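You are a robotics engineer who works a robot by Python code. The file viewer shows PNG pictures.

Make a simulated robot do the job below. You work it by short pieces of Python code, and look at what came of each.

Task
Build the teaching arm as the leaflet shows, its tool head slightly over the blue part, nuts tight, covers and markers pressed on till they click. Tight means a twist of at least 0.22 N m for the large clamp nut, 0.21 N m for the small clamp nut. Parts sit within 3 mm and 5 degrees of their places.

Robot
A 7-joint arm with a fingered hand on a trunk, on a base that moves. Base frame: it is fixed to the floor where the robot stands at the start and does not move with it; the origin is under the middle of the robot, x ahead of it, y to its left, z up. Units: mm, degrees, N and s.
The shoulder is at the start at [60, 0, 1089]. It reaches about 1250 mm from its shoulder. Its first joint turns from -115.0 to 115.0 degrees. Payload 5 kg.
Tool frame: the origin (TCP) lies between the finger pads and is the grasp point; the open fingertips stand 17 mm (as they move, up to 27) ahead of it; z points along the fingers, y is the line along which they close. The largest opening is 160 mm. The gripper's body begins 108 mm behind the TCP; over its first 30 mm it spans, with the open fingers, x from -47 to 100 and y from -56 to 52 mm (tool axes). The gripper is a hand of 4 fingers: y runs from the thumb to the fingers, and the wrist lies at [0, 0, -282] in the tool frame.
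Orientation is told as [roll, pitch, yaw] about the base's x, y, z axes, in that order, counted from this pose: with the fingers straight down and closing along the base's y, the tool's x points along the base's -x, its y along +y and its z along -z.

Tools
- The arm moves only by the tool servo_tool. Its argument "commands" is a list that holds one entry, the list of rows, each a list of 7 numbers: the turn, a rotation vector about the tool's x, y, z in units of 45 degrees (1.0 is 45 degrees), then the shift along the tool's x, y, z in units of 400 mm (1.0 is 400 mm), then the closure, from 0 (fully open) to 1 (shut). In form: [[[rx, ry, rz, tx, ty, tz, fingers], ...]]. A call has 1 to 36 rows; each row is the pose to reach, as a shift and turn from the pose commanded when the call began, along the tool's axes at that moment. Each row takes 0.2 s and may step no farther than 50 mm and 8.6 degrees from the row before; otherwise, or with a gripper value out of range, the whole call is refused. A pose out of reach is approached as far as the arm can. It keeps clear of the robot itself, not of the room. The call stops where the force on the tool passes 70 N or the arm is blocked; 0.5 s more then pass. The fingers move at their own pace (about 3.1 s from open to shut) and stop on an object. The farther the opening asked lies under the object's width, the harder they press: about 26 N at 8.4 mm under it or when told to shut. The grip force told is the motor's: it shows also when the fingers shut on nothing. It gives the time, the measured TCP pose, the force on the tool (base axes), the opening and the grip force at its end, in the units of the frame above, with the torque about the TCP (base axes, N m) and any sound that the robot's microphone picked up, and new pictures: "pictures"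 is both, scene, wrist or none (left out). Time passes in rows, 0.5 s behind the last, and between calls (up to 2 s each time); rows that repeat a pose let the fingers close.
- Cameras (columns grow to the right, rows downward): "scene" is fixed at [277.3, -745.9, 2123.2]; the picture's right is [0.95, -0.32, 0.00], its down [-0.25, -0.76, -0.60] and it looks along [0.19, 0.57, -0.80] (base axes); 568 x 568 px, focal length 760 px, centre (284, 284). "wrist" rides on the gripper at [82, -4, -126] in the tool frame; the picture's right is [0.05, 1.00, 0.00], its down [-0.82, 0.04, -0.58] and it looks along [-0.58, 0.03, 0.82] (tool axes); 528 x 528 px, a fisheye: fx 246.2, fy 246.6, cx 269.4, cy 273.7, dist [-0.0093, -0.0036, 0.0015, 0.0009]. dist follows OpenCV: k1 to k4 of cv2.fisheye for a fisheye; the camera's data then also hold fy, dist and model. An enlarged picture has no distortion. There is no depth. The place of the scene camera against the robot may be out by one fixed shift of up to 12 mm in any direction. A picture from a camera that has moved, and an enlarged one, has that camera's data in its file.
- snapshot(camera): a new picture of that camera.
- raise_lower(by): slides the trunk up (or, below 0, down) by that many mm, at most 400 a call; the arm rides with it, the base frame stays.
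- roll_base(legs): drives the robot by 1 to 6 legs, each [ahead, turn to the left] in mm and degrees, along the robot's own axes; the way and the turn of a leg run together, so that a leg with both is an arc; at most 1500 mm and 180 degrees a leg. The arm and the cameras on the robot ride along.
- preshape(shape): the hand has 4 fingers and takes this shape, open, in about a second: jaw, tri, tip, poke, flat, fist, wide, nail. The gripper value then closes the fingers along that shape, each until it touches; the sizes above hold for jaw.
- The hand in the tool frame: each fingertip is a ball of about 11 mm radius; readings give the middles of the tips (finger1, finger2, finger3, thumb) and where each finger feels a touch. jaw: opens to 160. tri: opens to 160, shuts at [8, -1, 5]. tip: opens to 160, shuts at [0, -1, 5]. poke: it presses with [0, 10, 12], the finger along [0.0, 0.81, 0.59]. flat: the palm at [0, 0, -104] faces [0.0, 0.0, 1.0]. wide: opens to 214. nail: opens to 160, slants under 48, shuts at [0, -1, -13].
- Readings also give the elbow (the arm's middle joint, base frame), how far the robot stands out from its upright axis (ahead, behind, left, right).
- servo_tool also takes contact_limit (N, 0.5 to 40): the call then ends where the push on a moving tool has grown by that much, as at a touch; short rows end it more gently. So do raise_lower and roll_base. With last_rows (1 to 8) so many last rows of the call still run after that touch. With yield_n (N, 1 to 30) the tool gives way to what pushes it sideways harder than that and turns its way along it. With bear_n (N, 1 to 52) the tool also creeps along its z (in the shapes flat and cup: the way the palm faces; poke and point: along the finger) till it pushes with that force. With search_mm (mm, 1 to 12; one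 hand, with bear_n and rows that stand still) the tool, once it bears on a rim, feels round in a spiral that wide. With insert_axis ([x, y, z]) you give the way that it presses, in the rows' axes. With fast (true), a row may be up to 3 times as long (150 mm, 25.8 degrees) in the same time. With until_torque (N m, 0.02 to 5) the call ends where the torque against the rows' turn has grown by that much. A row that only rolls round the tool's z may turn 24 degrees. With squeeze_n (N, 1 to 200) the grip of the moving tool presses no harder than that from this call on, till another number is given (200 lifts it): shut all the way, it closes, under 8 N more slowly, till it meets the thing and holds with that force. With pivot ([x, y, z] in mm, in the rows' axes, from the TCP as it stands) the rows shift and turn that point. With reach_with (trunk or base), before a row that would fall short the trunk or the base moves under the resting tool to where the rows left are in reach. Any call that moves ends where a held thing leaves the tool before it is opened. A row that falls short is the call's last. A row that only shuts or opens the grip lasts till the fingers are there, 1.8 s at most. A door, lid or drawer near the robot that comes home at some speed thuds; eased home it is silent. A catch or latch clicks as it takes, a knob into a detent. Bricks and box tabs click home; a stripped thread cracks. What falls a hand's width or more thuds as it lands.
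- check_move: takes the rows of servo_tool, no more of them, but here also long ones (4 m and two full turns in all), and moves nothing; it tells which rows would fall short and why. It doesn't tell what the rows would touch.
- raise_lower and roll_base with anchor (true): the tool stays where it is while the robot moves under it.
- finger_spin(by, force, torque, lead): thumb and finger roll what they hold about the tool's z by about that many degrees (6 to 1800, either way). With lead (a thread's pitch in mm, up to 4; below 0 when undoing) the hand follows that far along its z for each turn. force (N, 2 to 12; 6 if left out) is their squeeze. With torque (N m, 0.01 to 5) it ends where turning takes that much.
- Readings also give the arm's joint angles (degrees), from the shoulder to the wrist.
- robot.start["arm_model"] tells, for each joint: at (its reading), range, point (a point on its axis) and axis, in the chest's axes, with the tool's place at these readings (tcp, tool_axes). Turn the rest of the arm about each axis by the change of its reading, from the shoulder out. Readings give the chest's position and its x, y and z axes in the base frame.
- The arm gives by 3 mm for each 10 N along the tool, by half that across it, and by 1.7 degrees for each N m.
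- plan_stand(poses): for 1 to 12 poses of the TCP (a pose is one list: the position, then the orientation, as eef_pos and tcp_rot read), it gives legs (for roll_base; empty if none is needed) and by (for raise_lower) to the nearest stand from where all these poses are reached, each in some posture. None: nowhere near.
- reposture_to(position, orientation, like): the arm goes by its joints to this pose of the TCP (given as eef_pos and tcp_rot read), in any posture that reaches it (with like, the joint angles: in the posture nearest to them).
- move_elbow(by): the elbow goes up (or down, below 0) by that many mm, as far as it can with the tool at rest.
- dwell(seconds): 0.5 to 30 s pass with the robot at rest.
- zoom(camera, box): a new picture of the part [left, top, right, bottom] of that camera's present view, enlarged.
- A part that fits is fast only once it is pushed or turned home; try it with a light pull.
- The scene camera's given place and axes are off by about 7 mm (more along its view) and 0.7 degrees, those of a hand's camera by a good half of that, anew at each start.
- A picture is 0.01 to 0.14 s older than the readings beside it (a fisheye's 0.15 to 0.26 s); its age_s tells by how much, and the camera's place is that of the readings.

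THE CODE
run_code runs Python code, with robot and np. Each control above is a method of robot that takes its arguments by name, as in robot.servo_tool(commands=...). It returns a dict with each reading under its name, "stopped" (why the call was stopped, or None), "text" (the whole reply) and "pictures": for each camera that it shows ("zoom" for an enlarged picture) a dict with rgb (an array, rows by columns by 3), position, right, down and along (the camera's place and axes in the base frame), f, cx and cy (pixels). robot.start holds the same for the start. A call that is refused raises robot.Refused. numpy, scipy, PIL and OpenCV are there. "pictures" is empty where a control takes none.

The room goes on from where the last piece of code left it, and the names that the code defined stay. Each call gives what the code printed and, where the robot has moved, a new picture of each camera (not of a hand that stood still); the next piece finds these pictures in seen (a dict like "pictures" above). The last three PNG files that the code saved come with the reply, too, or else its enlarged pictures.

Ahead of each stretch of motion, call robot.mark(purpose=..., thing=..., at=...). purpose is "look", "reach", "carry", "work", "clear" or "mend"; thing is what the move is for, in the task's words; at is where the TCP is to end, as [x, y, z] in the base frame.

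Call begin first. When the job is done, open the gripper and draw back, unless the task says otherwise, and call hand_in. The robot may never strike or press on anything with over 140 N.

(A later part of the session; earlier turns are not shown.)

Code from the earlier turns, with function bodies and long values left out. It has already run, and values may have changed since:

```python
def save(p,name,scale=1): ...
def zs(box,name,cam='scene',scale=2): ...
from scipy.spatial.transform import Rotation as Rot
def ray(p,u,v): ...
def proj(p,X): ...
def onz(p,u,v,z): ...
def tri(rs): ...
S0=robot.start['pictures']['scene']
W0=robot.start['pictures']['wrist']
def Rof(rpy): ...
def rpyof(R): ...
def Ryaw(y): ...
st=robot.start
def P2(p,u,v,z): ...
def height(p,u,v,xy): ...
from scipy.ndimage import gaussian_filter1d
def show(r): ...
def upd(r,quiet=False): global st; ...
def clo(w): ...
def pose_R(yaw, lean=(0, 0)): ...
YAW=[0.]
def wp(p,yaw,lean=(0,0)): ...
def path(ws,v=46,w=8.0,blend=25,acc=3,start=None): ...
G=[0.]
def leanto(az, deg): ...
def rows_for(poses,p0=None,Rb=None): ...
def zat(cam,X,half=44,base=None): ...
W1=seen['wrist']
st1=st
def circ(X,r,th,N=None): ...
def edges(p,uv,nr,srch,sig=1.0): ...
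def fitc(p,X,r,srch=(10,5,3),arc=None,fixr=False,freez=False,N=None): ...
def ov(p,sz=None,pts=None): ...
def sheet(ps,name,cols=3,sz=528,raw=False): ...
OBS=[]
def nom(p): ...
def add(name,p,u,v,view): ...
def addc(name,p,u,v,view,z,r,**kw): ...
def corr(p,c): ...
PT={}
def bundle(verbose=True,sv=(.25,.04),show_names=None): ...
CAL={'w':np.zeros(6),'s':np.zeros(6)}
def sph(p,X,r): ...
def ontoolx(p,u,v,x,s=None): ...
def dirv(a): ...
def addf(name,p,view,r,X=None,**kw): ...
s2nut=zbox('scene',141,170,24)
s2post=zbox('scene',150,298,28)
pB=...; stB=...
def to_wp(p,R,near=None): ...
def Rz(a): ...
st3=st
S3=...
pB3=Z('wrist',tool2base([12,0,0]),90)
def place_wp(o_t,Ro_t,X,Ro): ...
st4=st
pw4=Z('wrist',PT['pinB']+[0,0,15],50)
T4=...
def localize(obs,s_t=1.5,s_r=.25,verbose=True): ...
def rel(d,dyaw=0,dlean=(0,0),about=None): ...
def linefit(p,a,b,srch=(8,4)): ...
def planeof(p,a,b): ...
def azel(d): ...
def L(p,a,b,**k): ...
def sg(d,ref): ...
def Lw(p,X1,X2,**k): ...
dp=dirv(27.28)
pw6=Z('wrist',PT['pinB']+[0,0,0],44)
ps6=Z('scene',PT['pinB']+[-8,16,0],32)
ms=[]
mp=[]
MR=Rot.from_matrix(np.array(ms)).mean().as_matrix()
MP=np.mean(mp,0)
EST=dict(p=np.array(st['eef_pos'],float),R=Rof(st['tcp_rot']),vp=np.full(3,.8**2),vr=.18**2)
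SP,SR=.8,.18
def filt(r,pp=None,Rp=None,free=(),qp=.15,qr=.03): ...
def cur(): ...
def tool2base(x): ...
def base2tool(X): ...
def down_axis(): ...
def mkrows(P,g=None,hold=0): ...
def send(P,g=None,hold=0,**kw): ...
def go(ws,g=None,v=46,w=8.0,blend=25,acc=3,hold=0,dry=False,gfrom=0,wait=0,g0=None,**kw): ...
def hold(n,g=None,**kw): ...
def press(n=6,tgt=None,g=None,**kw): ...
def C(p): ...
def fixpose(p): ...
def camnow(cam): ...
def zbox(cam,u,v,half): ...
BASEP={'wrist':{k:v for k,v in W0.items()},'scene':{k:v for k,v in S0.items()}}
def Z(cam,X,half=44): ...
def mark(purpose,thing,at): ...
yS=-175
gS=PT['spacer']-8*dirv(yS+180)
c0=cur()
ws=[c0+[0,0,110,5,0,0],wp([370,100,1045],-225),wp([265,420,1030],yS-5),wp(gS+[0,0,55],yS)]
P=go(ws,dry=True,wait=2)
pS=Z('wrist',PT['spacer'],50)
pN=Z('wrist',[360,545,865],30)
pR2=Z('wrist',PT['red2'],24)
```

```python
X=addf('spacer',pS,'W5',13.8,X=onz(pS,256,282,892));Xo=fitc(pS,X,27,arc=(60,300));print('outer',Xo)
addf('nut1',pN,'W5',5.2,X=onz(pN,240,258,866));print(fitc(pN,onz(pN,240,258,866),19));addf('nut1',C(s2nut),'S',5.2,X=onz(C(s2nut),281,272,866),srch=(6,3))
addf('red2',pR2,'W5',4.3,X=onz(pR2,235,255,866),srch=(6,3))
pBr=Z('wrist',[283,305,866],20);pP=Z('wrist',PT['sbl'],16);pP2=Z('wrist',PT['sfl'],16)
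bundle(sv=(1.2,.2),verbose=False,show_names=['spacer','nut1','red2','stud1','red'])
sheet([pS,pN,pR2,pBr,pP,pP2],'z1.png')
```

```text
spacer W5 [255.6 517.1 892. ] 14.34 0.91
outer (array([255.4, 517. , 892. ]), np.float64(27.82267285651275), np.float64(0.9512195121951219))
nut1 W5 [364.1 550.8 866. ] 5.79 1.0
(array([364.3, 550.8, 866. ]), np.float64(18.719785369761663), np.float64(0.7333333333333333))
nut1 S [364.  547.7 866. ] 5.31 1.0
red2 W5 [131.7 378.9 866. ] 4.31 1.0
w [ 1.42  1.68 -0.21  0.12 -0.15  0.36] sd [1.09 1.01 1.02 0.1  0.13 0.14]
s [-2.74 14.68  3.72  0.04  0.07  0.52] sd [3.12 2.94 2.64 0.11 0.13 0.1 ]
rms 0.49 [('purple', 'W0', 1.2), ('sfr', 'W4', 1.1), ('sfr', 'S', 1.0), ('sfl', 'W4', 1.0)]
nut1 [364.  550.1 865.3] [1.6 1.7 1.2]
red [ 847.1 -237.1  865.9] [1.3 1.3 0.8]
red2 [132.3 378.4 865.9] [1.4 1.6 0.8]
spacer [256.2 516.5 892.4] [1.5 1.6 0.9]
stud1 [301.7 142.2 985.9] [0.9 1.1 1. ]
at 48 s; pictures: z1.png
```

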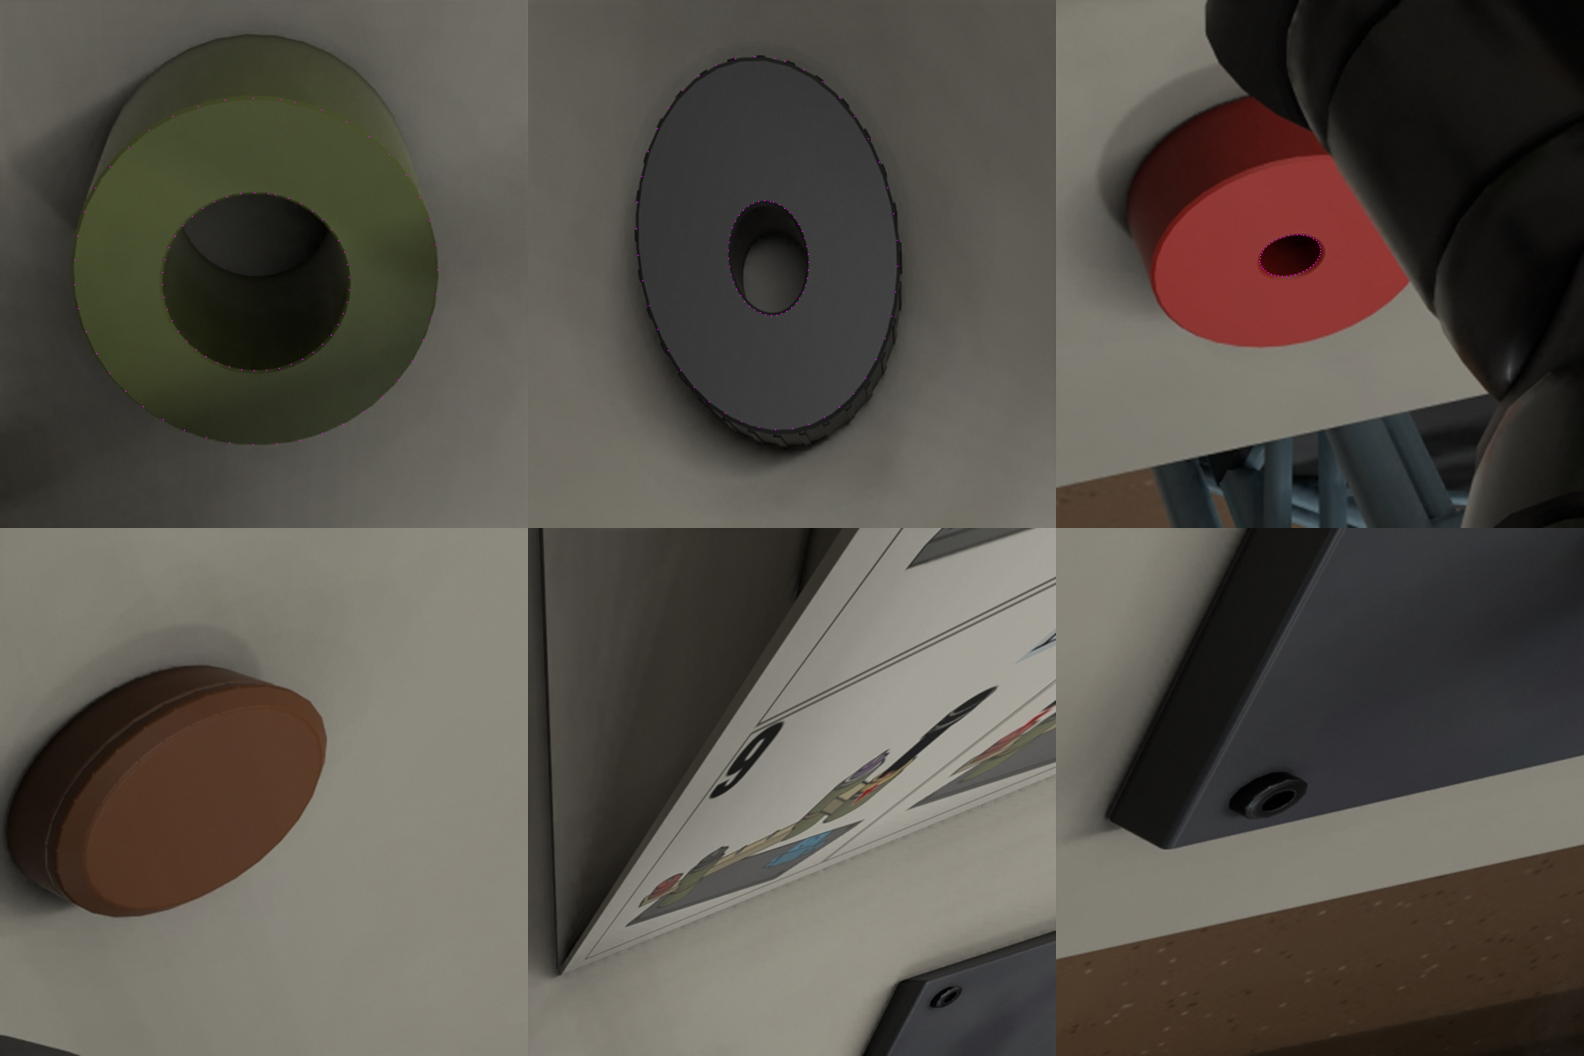

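```python
add('sfl',pP2,223,269,'W5');add('sbl',pP,421,470,'W5')
gS=np.array([255.5,517.0,888.5])-8*dirv(yS+180)
r=go([wp(gS,yS)],v=20)
r=hold(2,1.0,squeeze_n=14)
pS2=Z('wrist',[255.5,517,885],64);ESTS=dict(EST)
Xi=fitc(pS2,[255.5,517,892.4],14.3,srch=(20,8,3));Xo=fitc(pS2,Xi[0],27.8,arc=(120,240));print(Xi,Xo,base2tool(Xi[0]))
save(ov(pS2),'z1.png')
```

```text
t 49.7 pos [247.4, 514.2, 887.1] rot [0.0, 0.1, -174.7] F [-0.3, 0.0, 0.0] T [0.0, 0.02, 0.0] w 79.4 gf 0.1 stopped None
    fingertips: [[30.0, 50.3, 5.5], [-0.1, 50.0, 7.2], [-29.8, 121.9, -11.9], [0.3, -52.5, 4.0]]
    joint angles: [-59.9, 29.4, -2.1, 112.0, 1.5, 38.5, 141.9]
    joints allow a turn about the tool's z of: [70.0, -360.0]
   est [247.47 515.29 887.82] innov [-0.13 -2.1  -1.4 ] [ 0.01 -0.1   0.3 ]
t 51.9 pos [247.4, 514.2, 887.1] rot [0.0, 0.2, -174.7] F [0.5, -0.3, -0.5] T [0.01, -0.01, 0.01] w 45.2 gf 14.1 stopped None
    mean force: [0.16, -0.15, -0.04]
    fingertips: [[29.5, 27.4, 5.8], [0.2, 33.4, 5.1], [-29.7, 121.1, -11.4], [0.0, -38.2, 4.0]]
    touch: [[23.0, 20.9, 6.2], [-0.9, 24.5, 6.1], -, [0.6, -27.7, 3.3]]
    joint angles: [-59.9, 29.4, -2.1, 112.0, 1.5, 38.5, 141.9]
    joints allow a turn about the tool's z of: [70.0, -360.0]
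(array([255.3, 516.3, 892.4]), np.float64(14.205987869901376), np.float64(0.8)) (array([255.6, 516.4, 892.4]), np.float64(27.98076540302295), np.float64(1.0)) [ 7.9 -0.3 -4.6]
at 52 s; pictures: scene, wrist, z1.png
```

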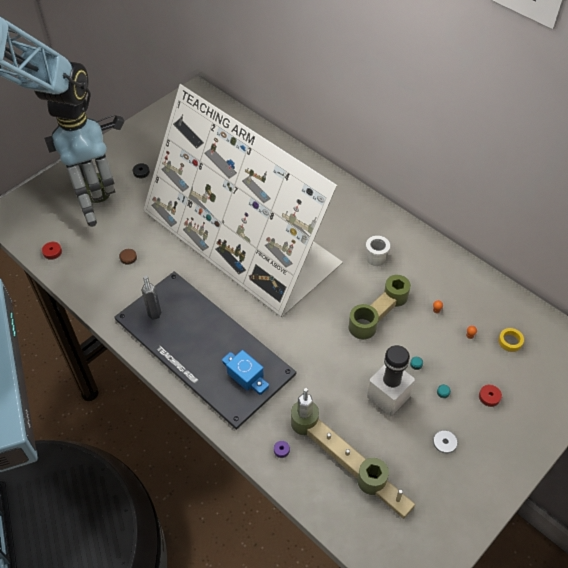

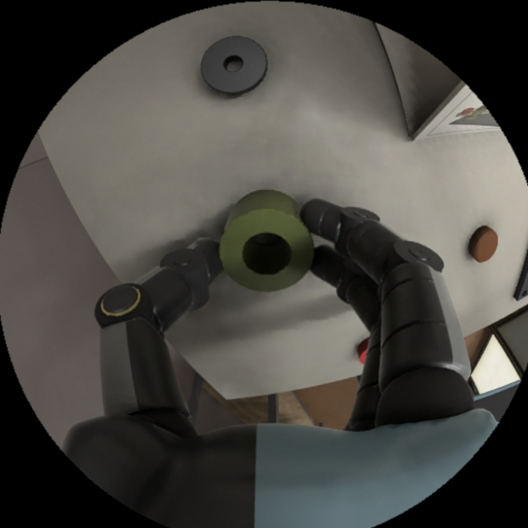

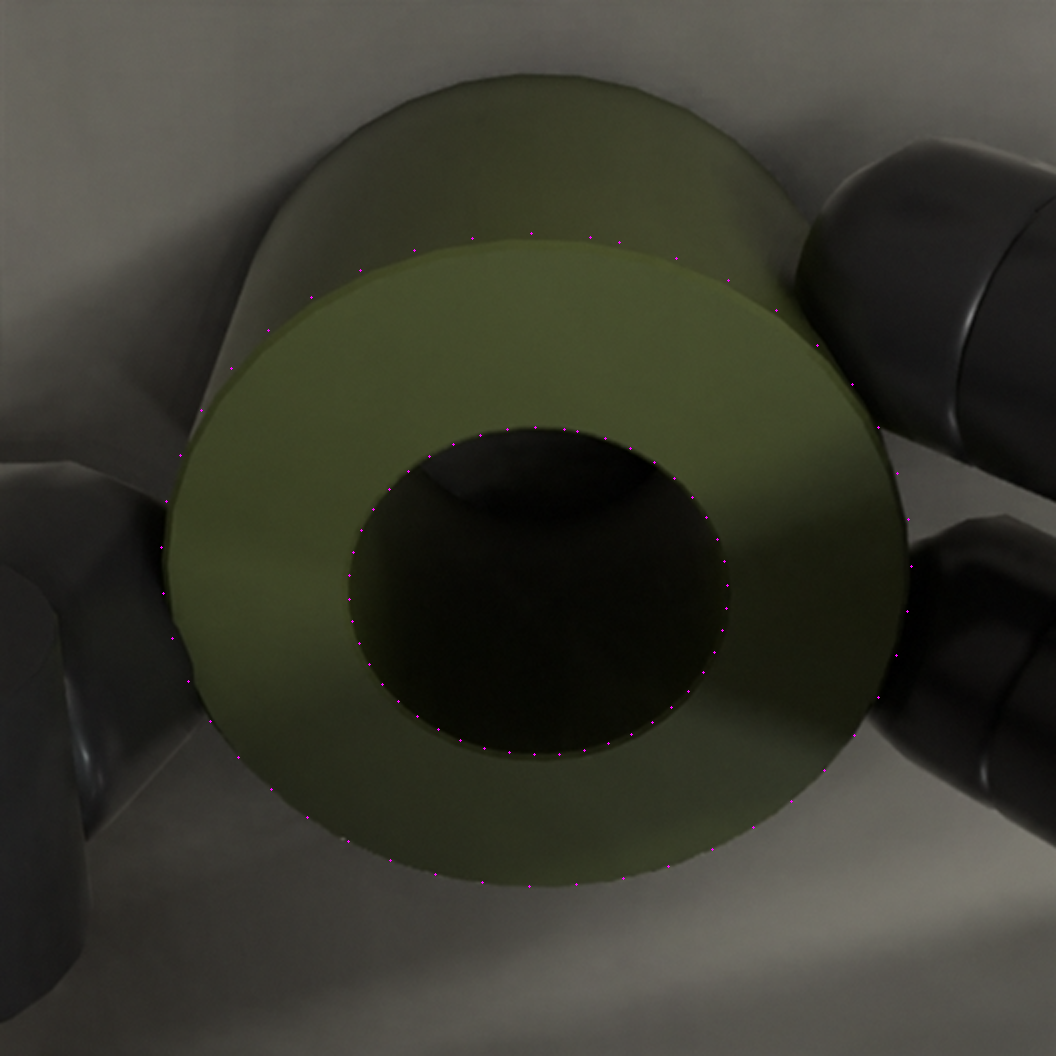

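```python
sp_t=np.array([8.0,-0.3,-4.6]);yP=-150
POST=PT['stud1'].copy()
def tcp_for(X,x_t,yaw,lean=(0,0)): return wp(np.array(X)-pose_R(yaw,lean)@np.array(x_t),yaw,lean)
e=tcp_for([POST[0],POST[1],986+8+39],sp_t,yP);print(e)
mark('carry','green spacer',[e[0],e[1],900])
c0=cur()
r=go([c0+[0,0,90,0,0,0],wp([270,330,1040],-162),e+[0,0,8,0,0,0],e],blend=22)
T6={n:Z('wrist',PT[n],14) for n in ['sfr','sbr','sfl','sbl']};T6['sp']=Z('wrist',tool2base([8,0,20]),76);T6['s']=Z('scene',[POST[0],POST[1],985],36)
for k_,p in T6.items():
    if k_ in PT: p['_ov']=[(proj(p,circ(PT[k_],5,np.linspace(0,6.28,60))),None)]
sheet(list(T6.values()),'z1.png')
```

```text
[ 294.9  137.9 1028.4 -150.     0.     0. ]
t 54.9 pos [294.0, 138.4, 1029.8] rot [-0.2, -0.2, -150.2] F [-0.2, -0.4, -1.0] T [0.01, -0.03, -0.01] w 44.1 gf 13.8 stopped None
    fingertips: [[29.7, 25.9, 6.5], [0.2, 33.4, 5.1], [-30.1, 109.6, -1.8], [0.2, -35.7, 4.7]]
    touch: [[24.5, 20.7, 6.3], [-0.1, 26.4, 6.4], -, [1.1, -25.6, 4.0]]
    joint angles: [-35.4, -2.9, -14.6, 135.0, -0.7, 48.1, 81.6]
    joints allow a turn about the tool's z of: [90.0, -250.0]
   est [ 294.34  138.22 1029.29] innov [-0.94  0.5   1.4 ] [ 0.07  0.27 -0.2 ]
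at 55 s; pictures: scene, wrist, z1.png
```

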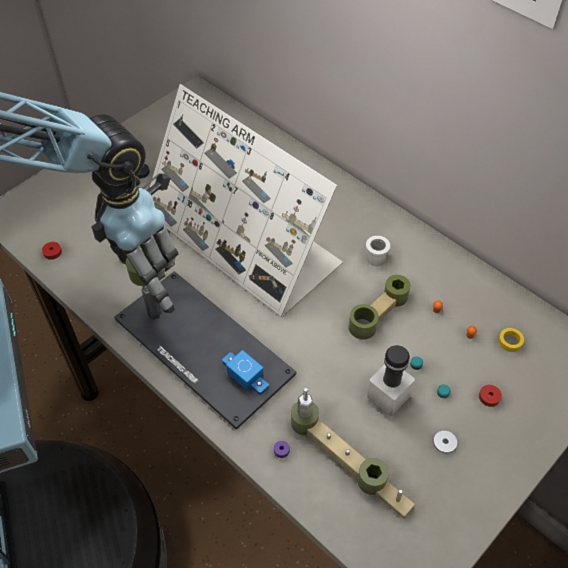

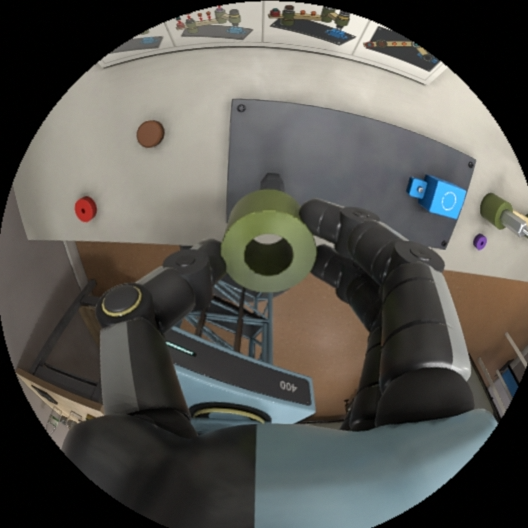

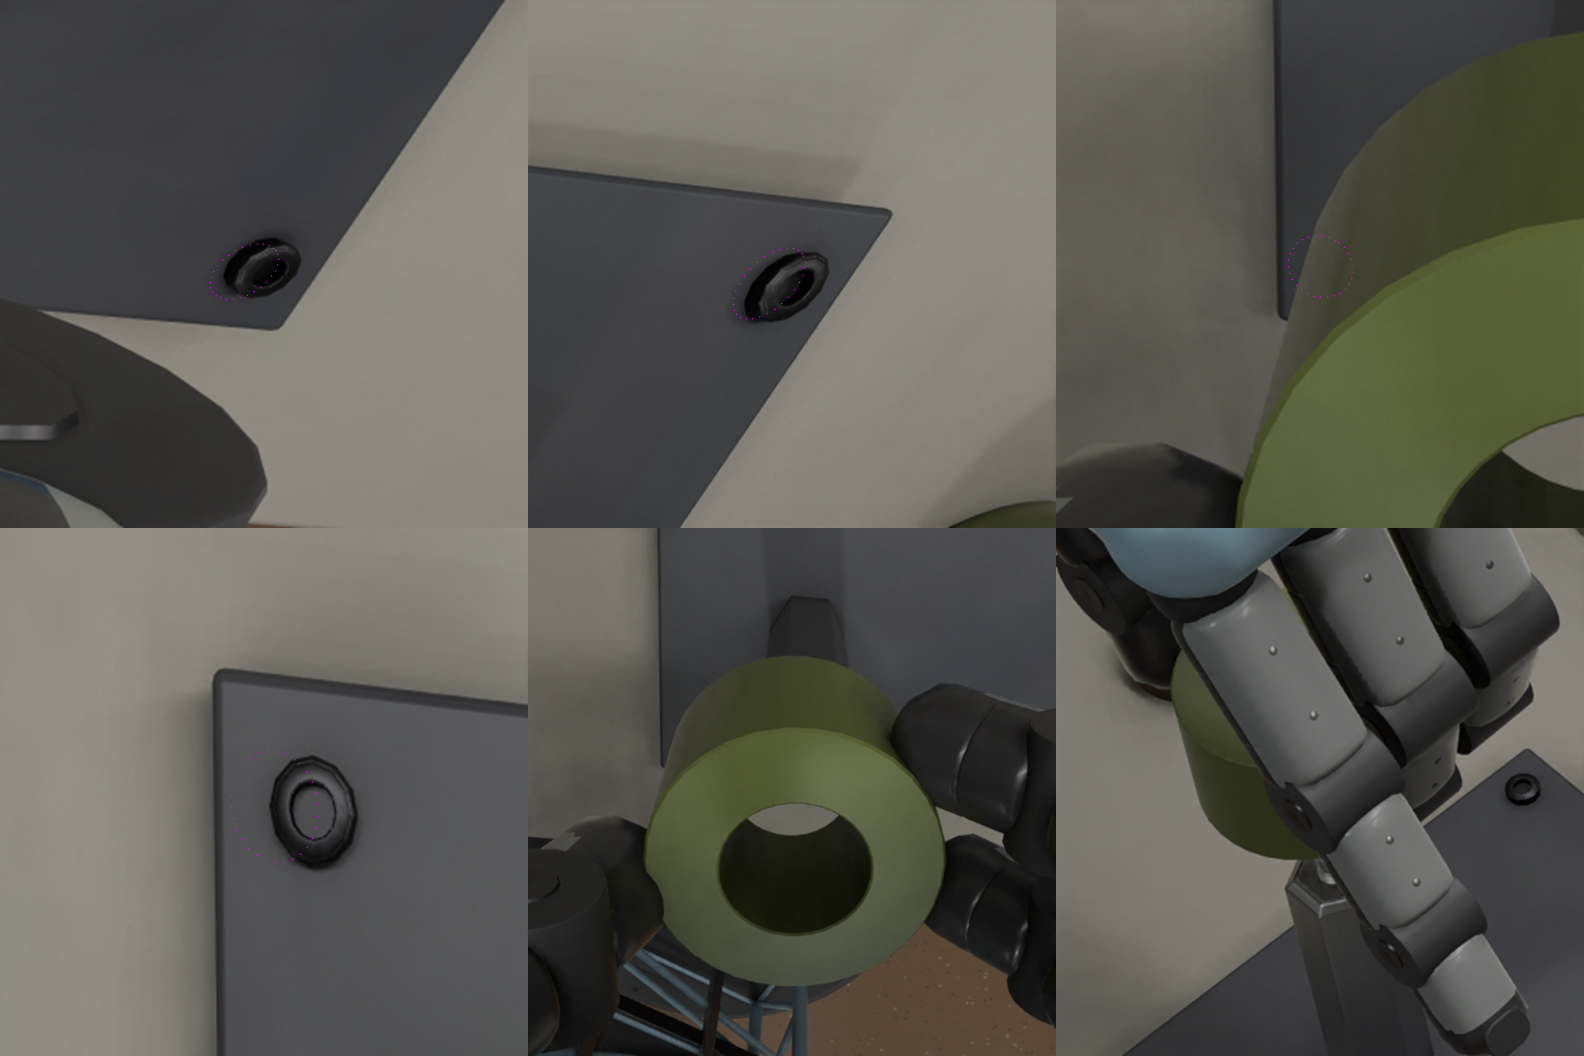

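```python
for n,u,v in [('sfr',269,270),('sbr',266,286),('sbl',313,282)]: add(n,T6[n],u,v,'W6')
T6b={'red2':Z('wrist',PT['red2'],20),'purple':Z('wrist',PT['purple'],16),'brown':Z('wrist',[281,307,866],20),'blue':Z('wrist',[431,-50,896],24),'post':Z('wrist',[302,141,880],16)}
addf('red2',T6b['red2'],'W6',4.3,srch=(25,8,3));addf('purple',T6b['purple'],'W6',4.4,srch=(16,8,3))
T6b['sblue']=Z('scene',[431,-50,890],24)
sheet(list(T6b.values()),'z1.png')
```

```text
red2 W6 [133.7 375.3 865.9] 0.01 0.95
purple W6 [ 449.6 -214.5  865.1] 4.29 1.0
at 55 s; pictures: z1.png
```

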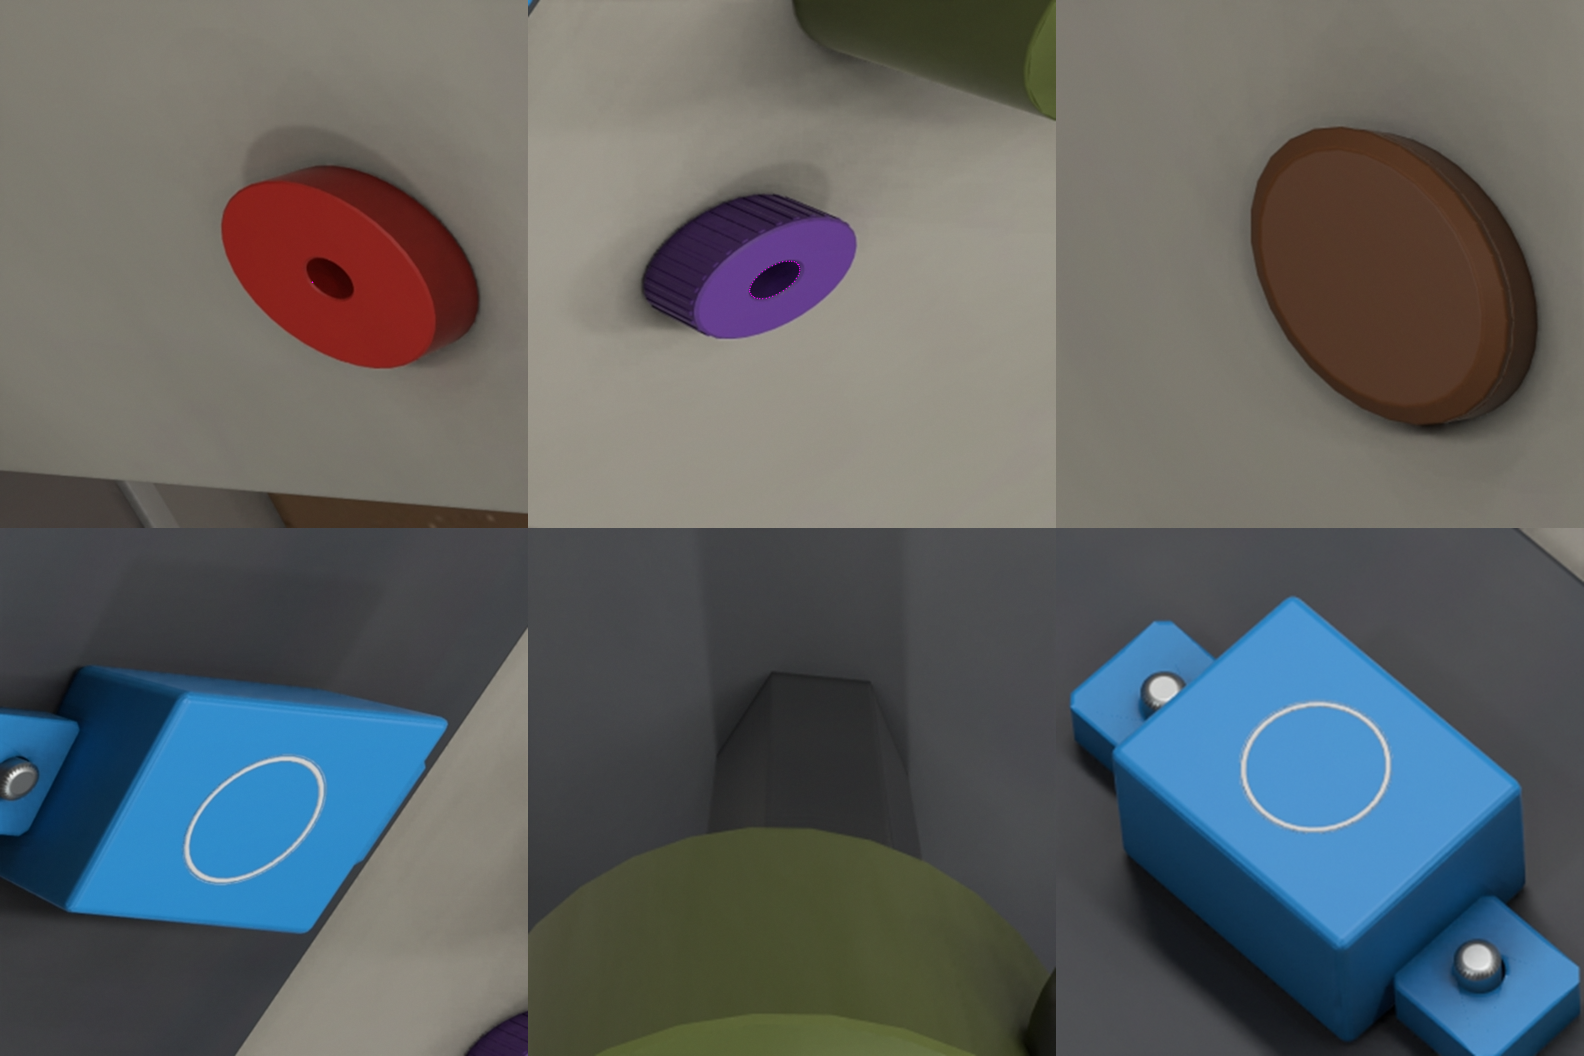

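```python
OBS[:]=[o for o in OBS if not(o[0]=='red2' and o[2]=='W6')]
addf('red2',T6b['red2'],'W6',4.3,X=onz(T6b['red2'],330,278,866),srch=(5,3));add('pinA',T6b['blue'],18,250,'W6')
addf('blue2',T6b['blue'],'W6',12.4,X=onz(T6b['blue'],260,289,896),srch=(5,3));addf('blue2',T6b['sblue'],'S',12.4,X=onz(T6b['sblue'],260*568/528,238*568/528,896),srch=(5,3))
for p_,vw,uv in [(T6b['brown'],'W6',(315,277)),(C(S3['brown']),'S',(279,262)),(C(pBr),'W5',(204,272)),(C(T4['brown']),'W4',(273,263))]:
    addf('brown',p_,vw,15.3,X=onz(p_,*uv,867),srch=(6,3))
bundle(sv=(1.2,.2))
```

```text
red2 W6 [136.6 372.1 866. ] 4.3 1.0
blue2 W6 [433.9 -54.9 896. ] 12.29 0.66
blue2 S [431.6 -48.3 896. ] 12.55 1.0
brown W6 [285.4 304.4 867. ] 15.23 0.63
brown S [282.7 308.6 867. ] 15.62 0.52
brown W5 [282.4 311.1 867. ] 15.48 0.42
brown W4 [282.3 306.9 867. ] 15.38 0.65
w [ 1.08  1.2  -0.66  0.07 -0.17  0.33] sd [0.99 0.94 0.97 0.09 0.11 0.13]
s [-2.75 15.53  3.73  0.05  0.1   0.48] sd [2.83 2.7  2.59 0.1  0.12 0.1 ]
rms 0.57 [('purple', 'W0', 1.4), ('sfr', 'S', 1.2), ('sbl', 'W4', 1.2), ('purple', 'W6', 1.1)]
W0 [-0.03  0.7   0.55  0.14  0.01  0.1 ]
W1 [-0.32  0.15 -0.05  0.06  0.01  0.07]
W2 [ 0.11 -0.24  0.31  0.04  0.   -0.01]
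W3 [ 1.81  1.97 -0.68 -0.02 -0.1  -0.06]
W4 [-0.53 -1.92  0.14 -0.01  0.01  0.05]
W5 [ 0.85 -0.8   0.82 -0.07  0.24  0.01]
W6 [-1.57  0.35 -1.32 -0.12 -0.2  -0.09]
blue2 [431.8 -50.4 898.5] [0.7 0.8 0.9]
bluering [948.9  -1.7 886.2] [1.3 1.3 0.3]
brown [283.1 308.7 865.5] [1.1 1.2 0.8]
bush [778.1 134.8 899.5] [1.2 1.2 0.7]
cwpin [ 602.8 -366.6  905.4] [1.3 1.1 2. ]
hex [777.6  31.4 893.9] [1.1 1.1 0.6]
hhole4 [454.4 -85.8 901.4] [0.7 0.8 1.3]
hring4 [436.3 -51.2 921.8] [0.7 1.  1.5]
m2 [ 876.8 -103.7  871.3] [1.2 1.2 0.7]
mp1 [ 551.5 -264.8  887.7] [0.9 0.9 1. ]
mp2 [ 531.6 -226.   887.7] [0.9 0.8 0.9]
nut1 [364.4 549.8 864.7] [1.5 1.6 0.9]
pinA [414.2 -15.8 879.1] [0.7 0.8 0.9]
pinB [448.9 -83.2 879.1] [0.8 0.8 0.9]
purple [ 448.5 -212.4  864.8] [0.8 0.8 1. ]
red [ 847.8 -237.5  865.8] [1.2 1.2 0.8]
red2 [132.7 377.4 865.8] [1.3 1.3 0.8]
sbl [360.4 219.2 866.6] [1.  1.1 0.9]
sbr [509.6 -69.9 866.6] [0.8 0.8 0.9]
sfl [239.9 157.  866.5] [0.9 1.  0.9]
sfr [ 388.8 -132.1  866.5] [0.7 0.7 0.9]
spacer [256.6 516.  892. ] [1.5 1.5 0.8]
stud1 [302.2 141.4 985.7] [0.9 1.  0.9]
stud2 [ 505.5 -174.2  975.8] [0.8 0.8 0.9]
teal [ 770.7 -200.3  865.2] [1.1 1.1 0.8]
washer [ 729.5 -292.6  858.2] [1.1 1.1 0.9]
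yellow [ 944.  -142.3  867.7] [1.3 1.3 0.7]
at 55 s; pictures: none, as the robot has not moved
```

```python
def locv(view,**k):
    ob=[(corr(o[3],CAL['w']),o[4],o[5],PT[o[0]]) for o in OBS if o[2]==view and o[0] in PT];return localize(ob,**k)
c6=locv('W6');zp=864.5
q=corr(C(T6b['post']),c6)
hx=np.array([onz(q,u,v,zp) for u,v in [(189,227),(245,145),(343,154),(379,250)]]);print(hx,(hx[0]+hx[3])/2,np.linalg.norm(hx[0]-hx[3]),azel(hx[3]-hx[0]),azel(hx[2]-hx[1]),np.linalg.norm(hx[1]-hx[2]))
q=C(s2post);hs=np.array([onz(q,*uv,zp) for uv in [(310,505),(378,489),(401,432),(264,470)]]);print(hs,(hs[2]+hs[3])/2,azel(hs[1]-hs[0]))
for uv in [(196,205),(244,243),(316,228),(341,169)]: print(height(q,uv[0]*2,uv[1]*2,PT['stud1']+[0,0,0]),end=' ')
print();print('hex top',[onz(q,*uv,955) for uv in [(196,205),(244,243),(316,228),(341,169)]]);print('stud foot',height(q,267*2,182*2,PT['stud1']))
def cyl(p,X,r,h,cam_arc=50,srch=(14,6,3),top_r=None):
    """top rim (full) and the near part of the bottom rim of an upright cylinder"""
    az=np.degrees(np.arctan2(*(p['position']-X)[[1,0]]))
    T=fitc(p,X,top_r or r,srch=srch)
    B=fitc(p,T[0]-[0,0,h],r,arc=(az-cam_arc,az+cam_arc),fixr=True,srch=srch)
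    return T,B
p=corr(C(Z('wrist',tool2base([8,0,8]),64)),c6);p['_ov']=[]
zt_=EST['p'][2]+4.6+ (corr(C(T6['sp']),c6)['position']-C(T6['sp'])['position'])[2]
T,B=cyl(p,onz(p,270,290,zt_),27.8,39,top_r=14.3,srch=(25,8,3));print(zt_,T,B,fitc(p,T[0],27.8,srch=(6,3)))
save(ov(p),'z1.png')
```

```text
view corr [-1.58  0.3  -1.35 -0.13 -0.2  -0.09] res [0.44 0.45 0.66 1.03 0.63 0.2  0.49 0.41]
[[295.8 153.2 864.5]
 [309.4 152.3 864.5]
 [315.8 140.1 864.5]
 [307.8 128.5 864.5]] [301.8 140.8 864.5] 27.392685277256724 (-64.1, 0.0) (-62.39, 0.0) 13.740562507547255
[[294.9 129.3 864.5]
 [308.3 128.6 864.5]
 [315.8 140.4 864.5]
 [288.3 140.3 864.5]] [302.  140.3 864.5] (-2.79, 0.0)
[288.5 141.7 950.4] [295.3 141.6 935.3] [309.  141.1 934.6] [316.  140.7 950.7] 
hex top [array([288.4, 138.1, 955. ]), array([294.9, 126.6, 955. ]), array([308.3, 125.6, 955. ]), array([315.9, 137.4, 955. ])]
stud foot [302.2 141.4 951.9]
1035.167063427294 (array([ 300.1,  143.5, 1035.2]), np.float64(14.165432999186422), np.float64(0.8416666666666667)) (array([300.4, 144.8, 996.2]), 27.8, np.float64(1.0)) (array([ 300.1,  143.7, 1035.2]), np.float64(27.85059104517017), np.float64(0.7083333333333333))
at 55 s; pictures: z1.png
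```

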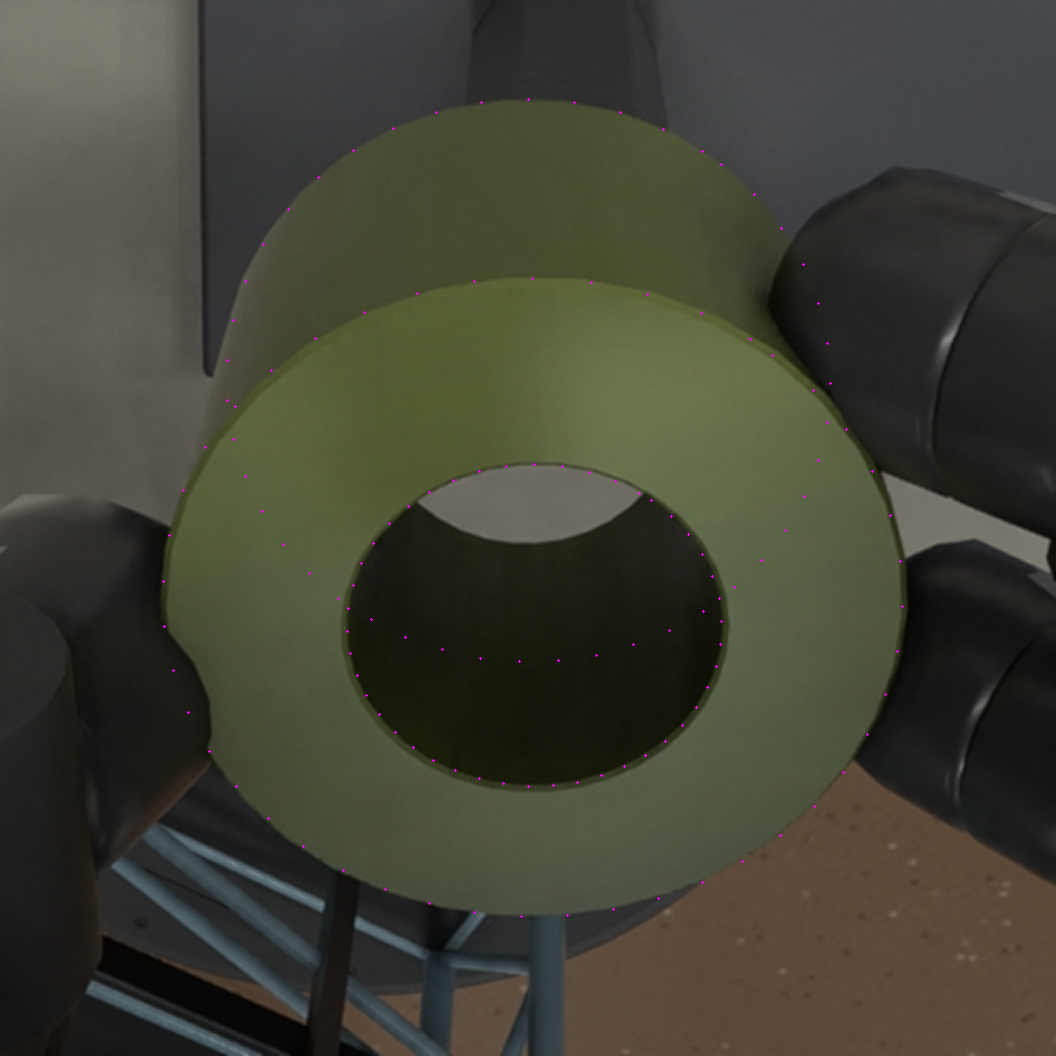

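```python
POST=np.array([302.0,141.0,985.7])
dv6=corr(C(T6['sp']),c6)['position']-C(T6['sp'])['position'];print(dv6)
w1=rel([1.6,-3.8,-6],0,(-1.76,.44),about=np.array([300.4,144.8,996.2])-dv6);w2=w1+[0,0,-33,0,0,0]
r=go([w1,w2],v=15,blend=4,w=3)
def screws(names=('sfr','sbr','sfl','sbl'),half=14,guess=np.zeros(6)):
    out={}
    for n in names:
        p=Z('wrist',PT[n],half);out[n]=p
    return out
T7=screws(('sfr','sbr','sbl'));T7['red2']=Z('wrist',PT['red2'],20);T7['sp']=Z('wrist',tool2base([8,0,12]),70);T7['s']=Z('scene',[302,141,960],30)
sheet(list(T7.values()),'z1.png')
```

```text
[-0.4  1.6  1.3]
t 56.5 pos [297.1, 135.4, 987.9] rot [1.2, -1.5, -150.2] F [1.4, -0.5, -0.6] T [-0.04, 0.05, 0.0] w 44.1 gf 14.3 stopped None
    fingertips: [[29.7, 25.9, 6.5], [0.2, 33.4, 5.1], [-30.1, 109.6, -1.8], [0.2, -35.7, 4.7]]
    touch: [[23.8, 21.7, 6.2], [-1.4, 25.6, 6.8], -, [0.9, -25.7, 3.8]]
    joint angles: [-35.0, 1.7, -14.2, 136.7, -1.5, 42.9, 82.3]
    joints allow a turn about the tool's z of: [90.0, -250.0]
   est [296.57 135.45 989.43] innov [ 0.89 -0.08 -2.58] [-0.06  0.16 -0.11]
at 57 s; pictures: scene, wrist, z1.png
```

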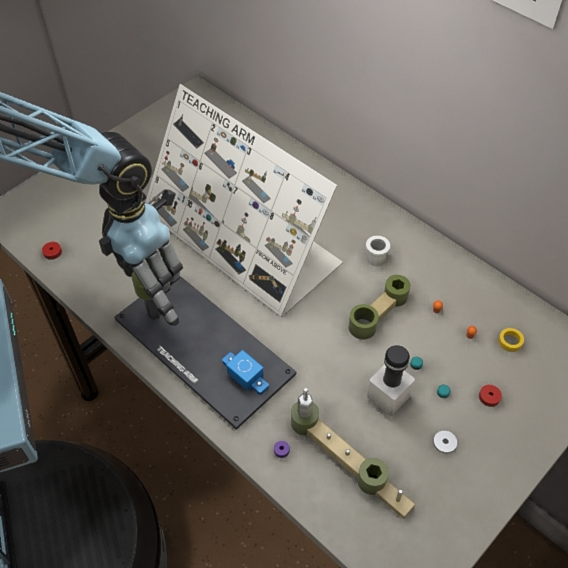

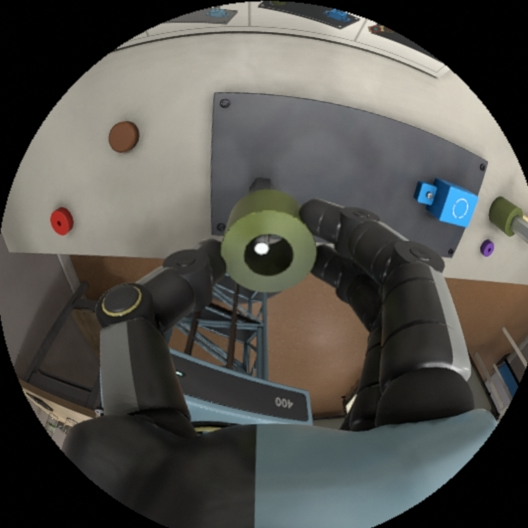

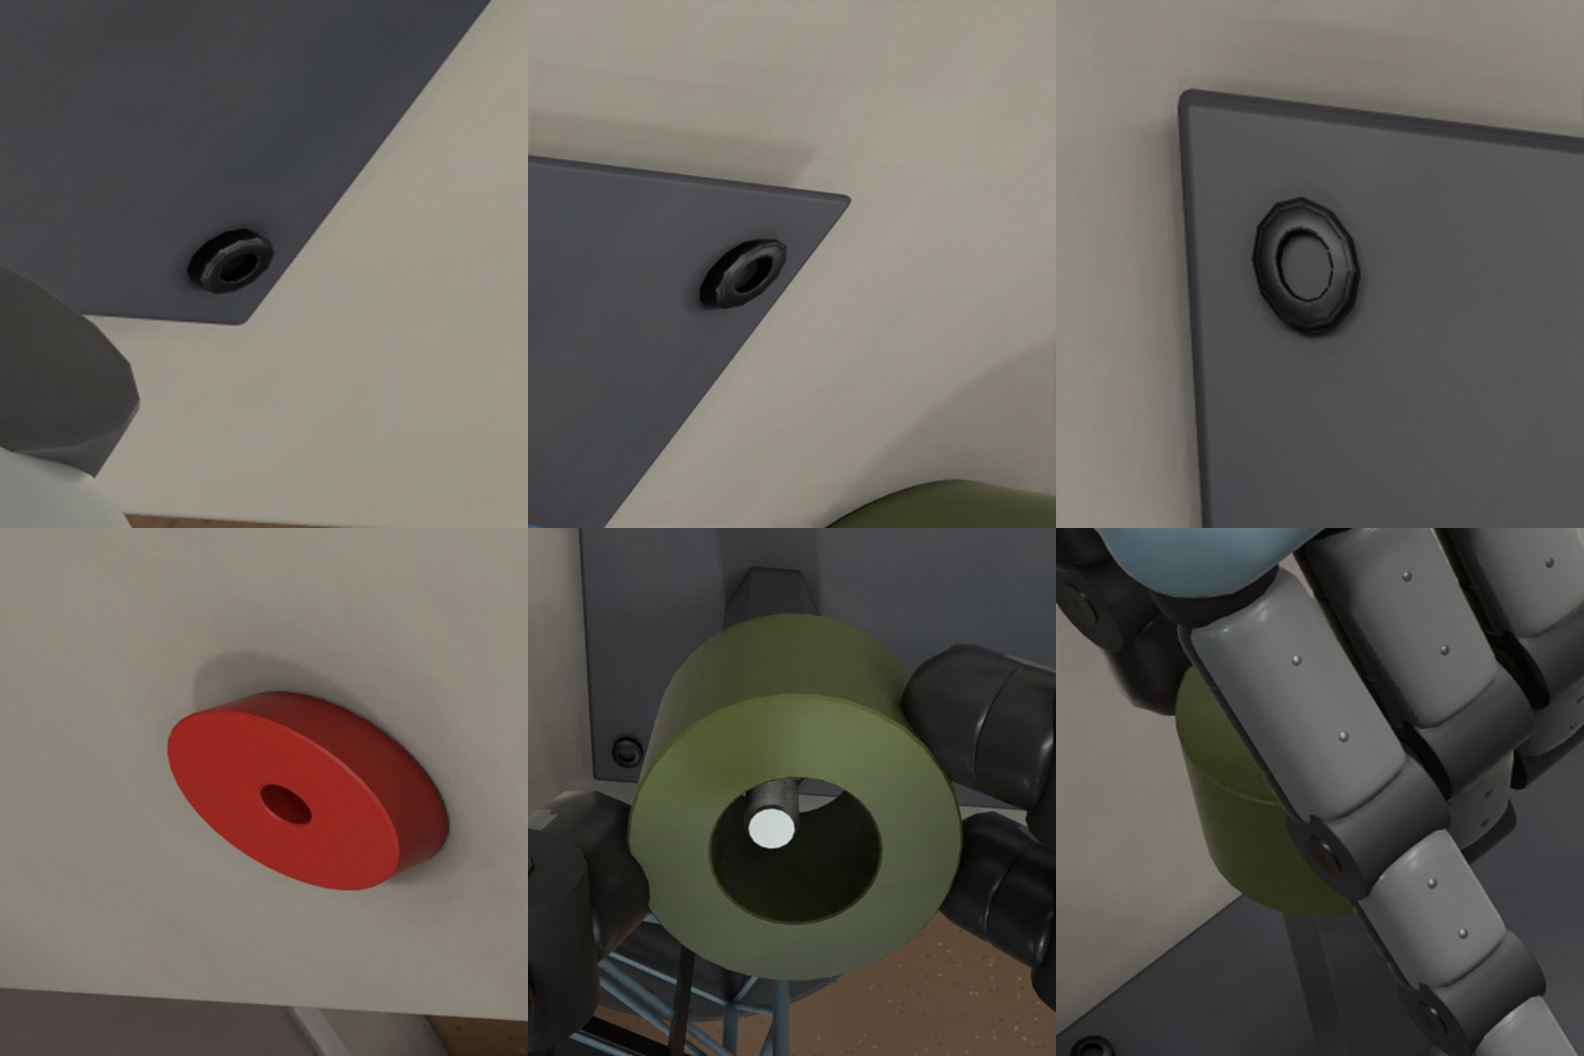

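```python
for n,u,v in [('sfr',238,264),('sbr',222,273),('sbl',250,264)]: add(n,T7[n],u,v,'W7')
addf('red2',T7['red2'],'W7',4.3,X=onz(T7['red2'],286,277,866),srch=(5,3))
add('sfl',T7['sp'],99,224,'W7')
c7=locv('W7');q=corr(T7['sp'],c7);q['_ov']=[];dv7=q['position']-T7['sp']['position'];print(dv7,T7['sp']['age_s'],T7['s']['age_s'])
S=fitc(q,onz(q,244,301,985.7),4,srch=(5,3));print('stud',S)
zt_=EST['p'][2]+4.6+dv7[2]
T,B=cyl(q,onz(q,268,322,zt_),27.8,39,top_r=14.3,srch=(10,5,3));print(zt_,T,B)
p2=Z('scene',[302,141,960],30);az=-92
Bs=fitc(p2,B[0],27.8,arc=(-160,-85),fixr=True,srch=(20,8,3));print('scene bottom',Bs)
sheet([q,p2],'z1.png',cols=2,sz=800)
```

```text
red2 W7 [132.5 379.3 866. ] 4.33 1.0
view corr [ 1.7   0.54  0.48 -0.13  0.02  0.04] res [0.36 0.66 0.2  1.15 1.92]
[ 0.3 -1.8 -0. ] 0.159 0.028
stud (array([301.3, 140.4, 985.7]), np.float64(4.055133012558722), np.float64(1.0))
994.0019394308188 (array([303.3, 136.8, 994. ]), np.float64(14.565920494938826), np.float64(0.8083333333333333)) (array([303.5, 137.1, 955. ]), 27.8, np.float64(1.0))
scene bottom (array([304.3, 137.6, 955. ]), 27.8, np.float64(0.8888888888888888))
at 57 s; pictures: z1.png
```

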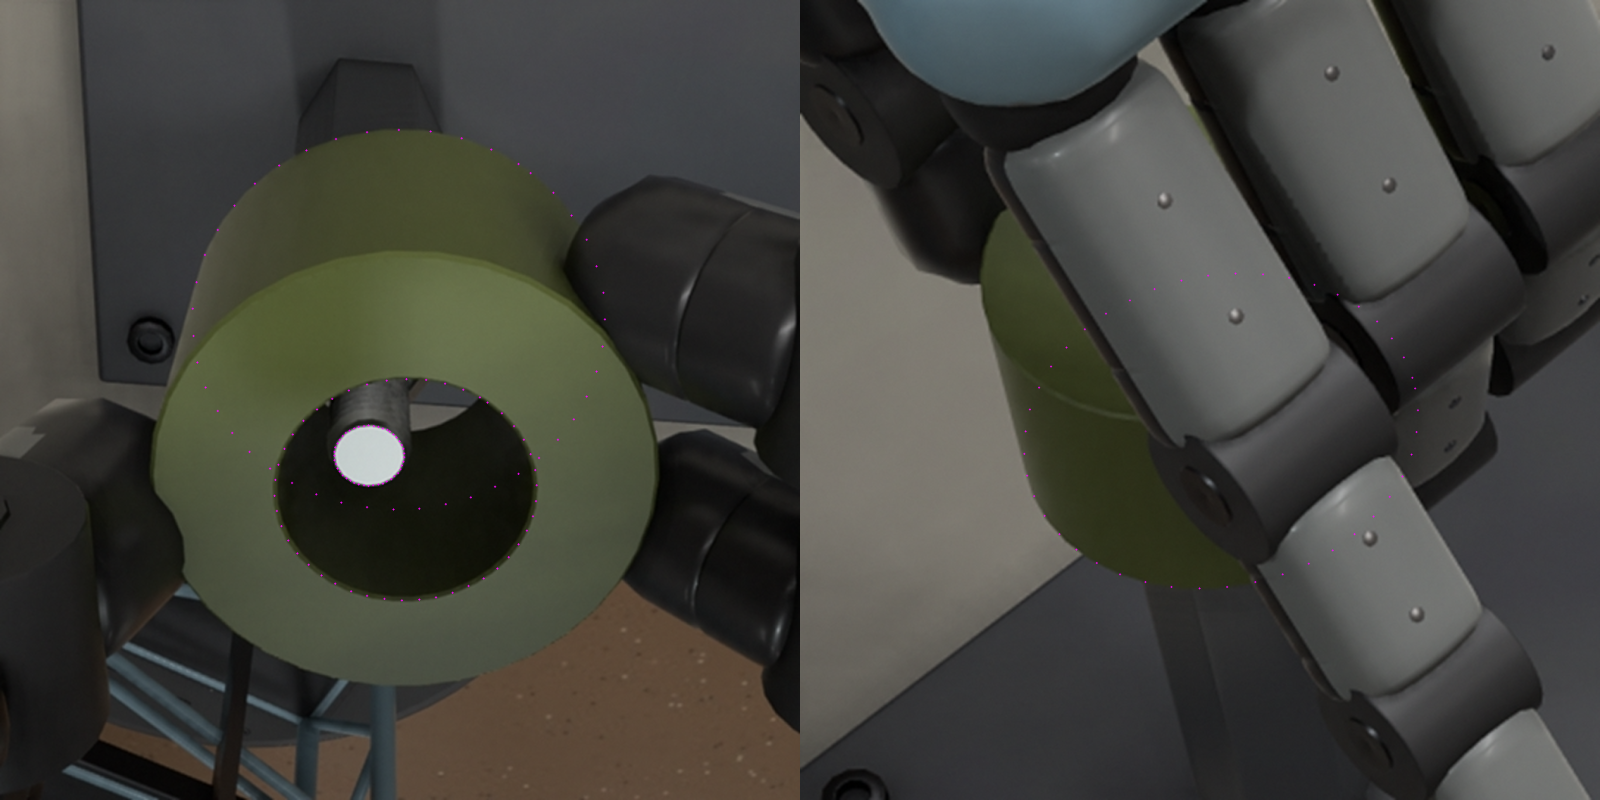

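```python
def path(ws,v=46,w=8.0,blend=25,acc=3,start=None,soft=True):
    W=np.array([cur() if start is None else start]+list(ws))
    D=np.diff(W,axis=0)
    L=np.maximum(np.linalg.norm(D[:,:3],axis=1),np.linalg.norm(D[:,3:],axis=1)*v/w)+1e-6
    s=np.r_[0,np.cumsum(L)];n=max(int(s[-1]*2),40);ss=np.linspace(0,s[-1],n)
    P=np.stack([np.interp(ss,s,W[:,k]) for k in range(6)],1)
    if len(W)>2 and blend>0:
        sg_=blend/(ss[1]-ss[0]);m=min(int(4*sg_)+1,n-1)
        E=np.r_[2*P[0]-P[m:0:-1],P,2*P[-1]-P[-2:-m-2:-1]]
        P=gaussian_filter1d(E,sg_,axis=0,mode='nearest')[m:m+n];P[-1]=W[-1]
    D=np.diff(P,axis=0);L=np.maximum(np.linalg.norm(D[:,:3],axis=1),np.linalg.norm(D[:,3:],axis=1)*v/w)+1e-9
    s=np.r_[0,np.cumsum(L)]
    tail=[x for x in (30,16,6,1.5,.2) if x<v*.8] if soft else []
    for N in range(1,200):
        k=np.arange(N)+1;prof=np.r_[v*np.minimum(1,k/acc),tail]
        if prof.sum()>=s[-1]: break
    t=np.cumsum(prof)/prof.sum()*s[-1]
    return np.stack([np.interp(t,s,P[:,k]) for k in range(6)],1)
def go(ws,g=None,v=46,w=8.0,blend=25,acc=3,hold=0,dry=False,gfrom=0,wait=0,g0=None,soft=None,**kw):
    P=path(ws,v,w,blend,acc,soft=('contact_limit' not in kw) if soft is None else soft)
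    if wait: P=np.vstack([[cur()]*wait,P])
    if gfrom and g is not None: g=[(G[0] if g0 is None else g0) if i<gfrom else g for i in range(len(P))]
    if dry:
        rows,_=mkrows(P,g,hold);print(len(rows),robot.check_move(commands=[rows[:36]])['text'].split('\n')[0]);return P
    return send(P,g,hold,**kw)
r=go([rel([-2.2,3.5,0])],v=4,acc=1)
q=Z('wrist',tool2base([8,0,12]),70)
S=fitc(q,onz(q,264,301,985.7),4,srch=(12,5,3));print('stud',S)
T,B=cyl(q,onz(q,268,322,EST['p'][2]+4.6),27.8,39,top_r=14.3,srch=(10,5,3));print(T,B)
p2=Z('scene',[302,141,960],30)
Bs=fitc(p2,[302,141,955],27.8,arc=(-160,-85),fixr=True,srch=(20,8,3));print('scene bottom',Bs)
sheet([q,p2],'z1.png',cols=2,sz=800)
```

```text
t 57.4 pos [296.4, 140.3, 990.1] rot [1.3, -1.5, -150.1] F [-0.3, 0.4, -0.7] T [-0.01, 0.04, -0.03] w 44.1 gf 13.9 stopped None
    fingertips: [[29.7, 25.9, 6.5], [0.2, 33.4, 5.1], [-30.1, 109.6, -1.8], [0.2, -35.7, 4.7]]
    touch: [[23.7, 21.5, 7.1], [-0.9, 26.8, 6.0], -, [1.5, -26.4, 4.3]]
    joint angles: [-35.3, 1.6, -13.8, 136.7, -1.5, 43.0, 83.0]
    joints allow a turn about the tool's z of: [90.0, -250.0]
   est [294.99 139.36 989.64] innov [2.03 1.35 0.67] [-0.13  0.06  0.03]
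stud (array([301.3, 142.3, 985.7]), np.float64(4.075998675557092), np.float64(1.0))
(array([301.7, 142.8, 994.2]), np.float64(14.560067984451575), np.float64(0.8916666666666667)) (array([302. , 143.1, 955.2]), 27.8, np.float64(1.0))
scene bottom (array([302.2, 142.1, 955. ]), 27.8, np.float64(0.7777777777777778))
at 57 s; pictures: scene, wrist, z1.png
```

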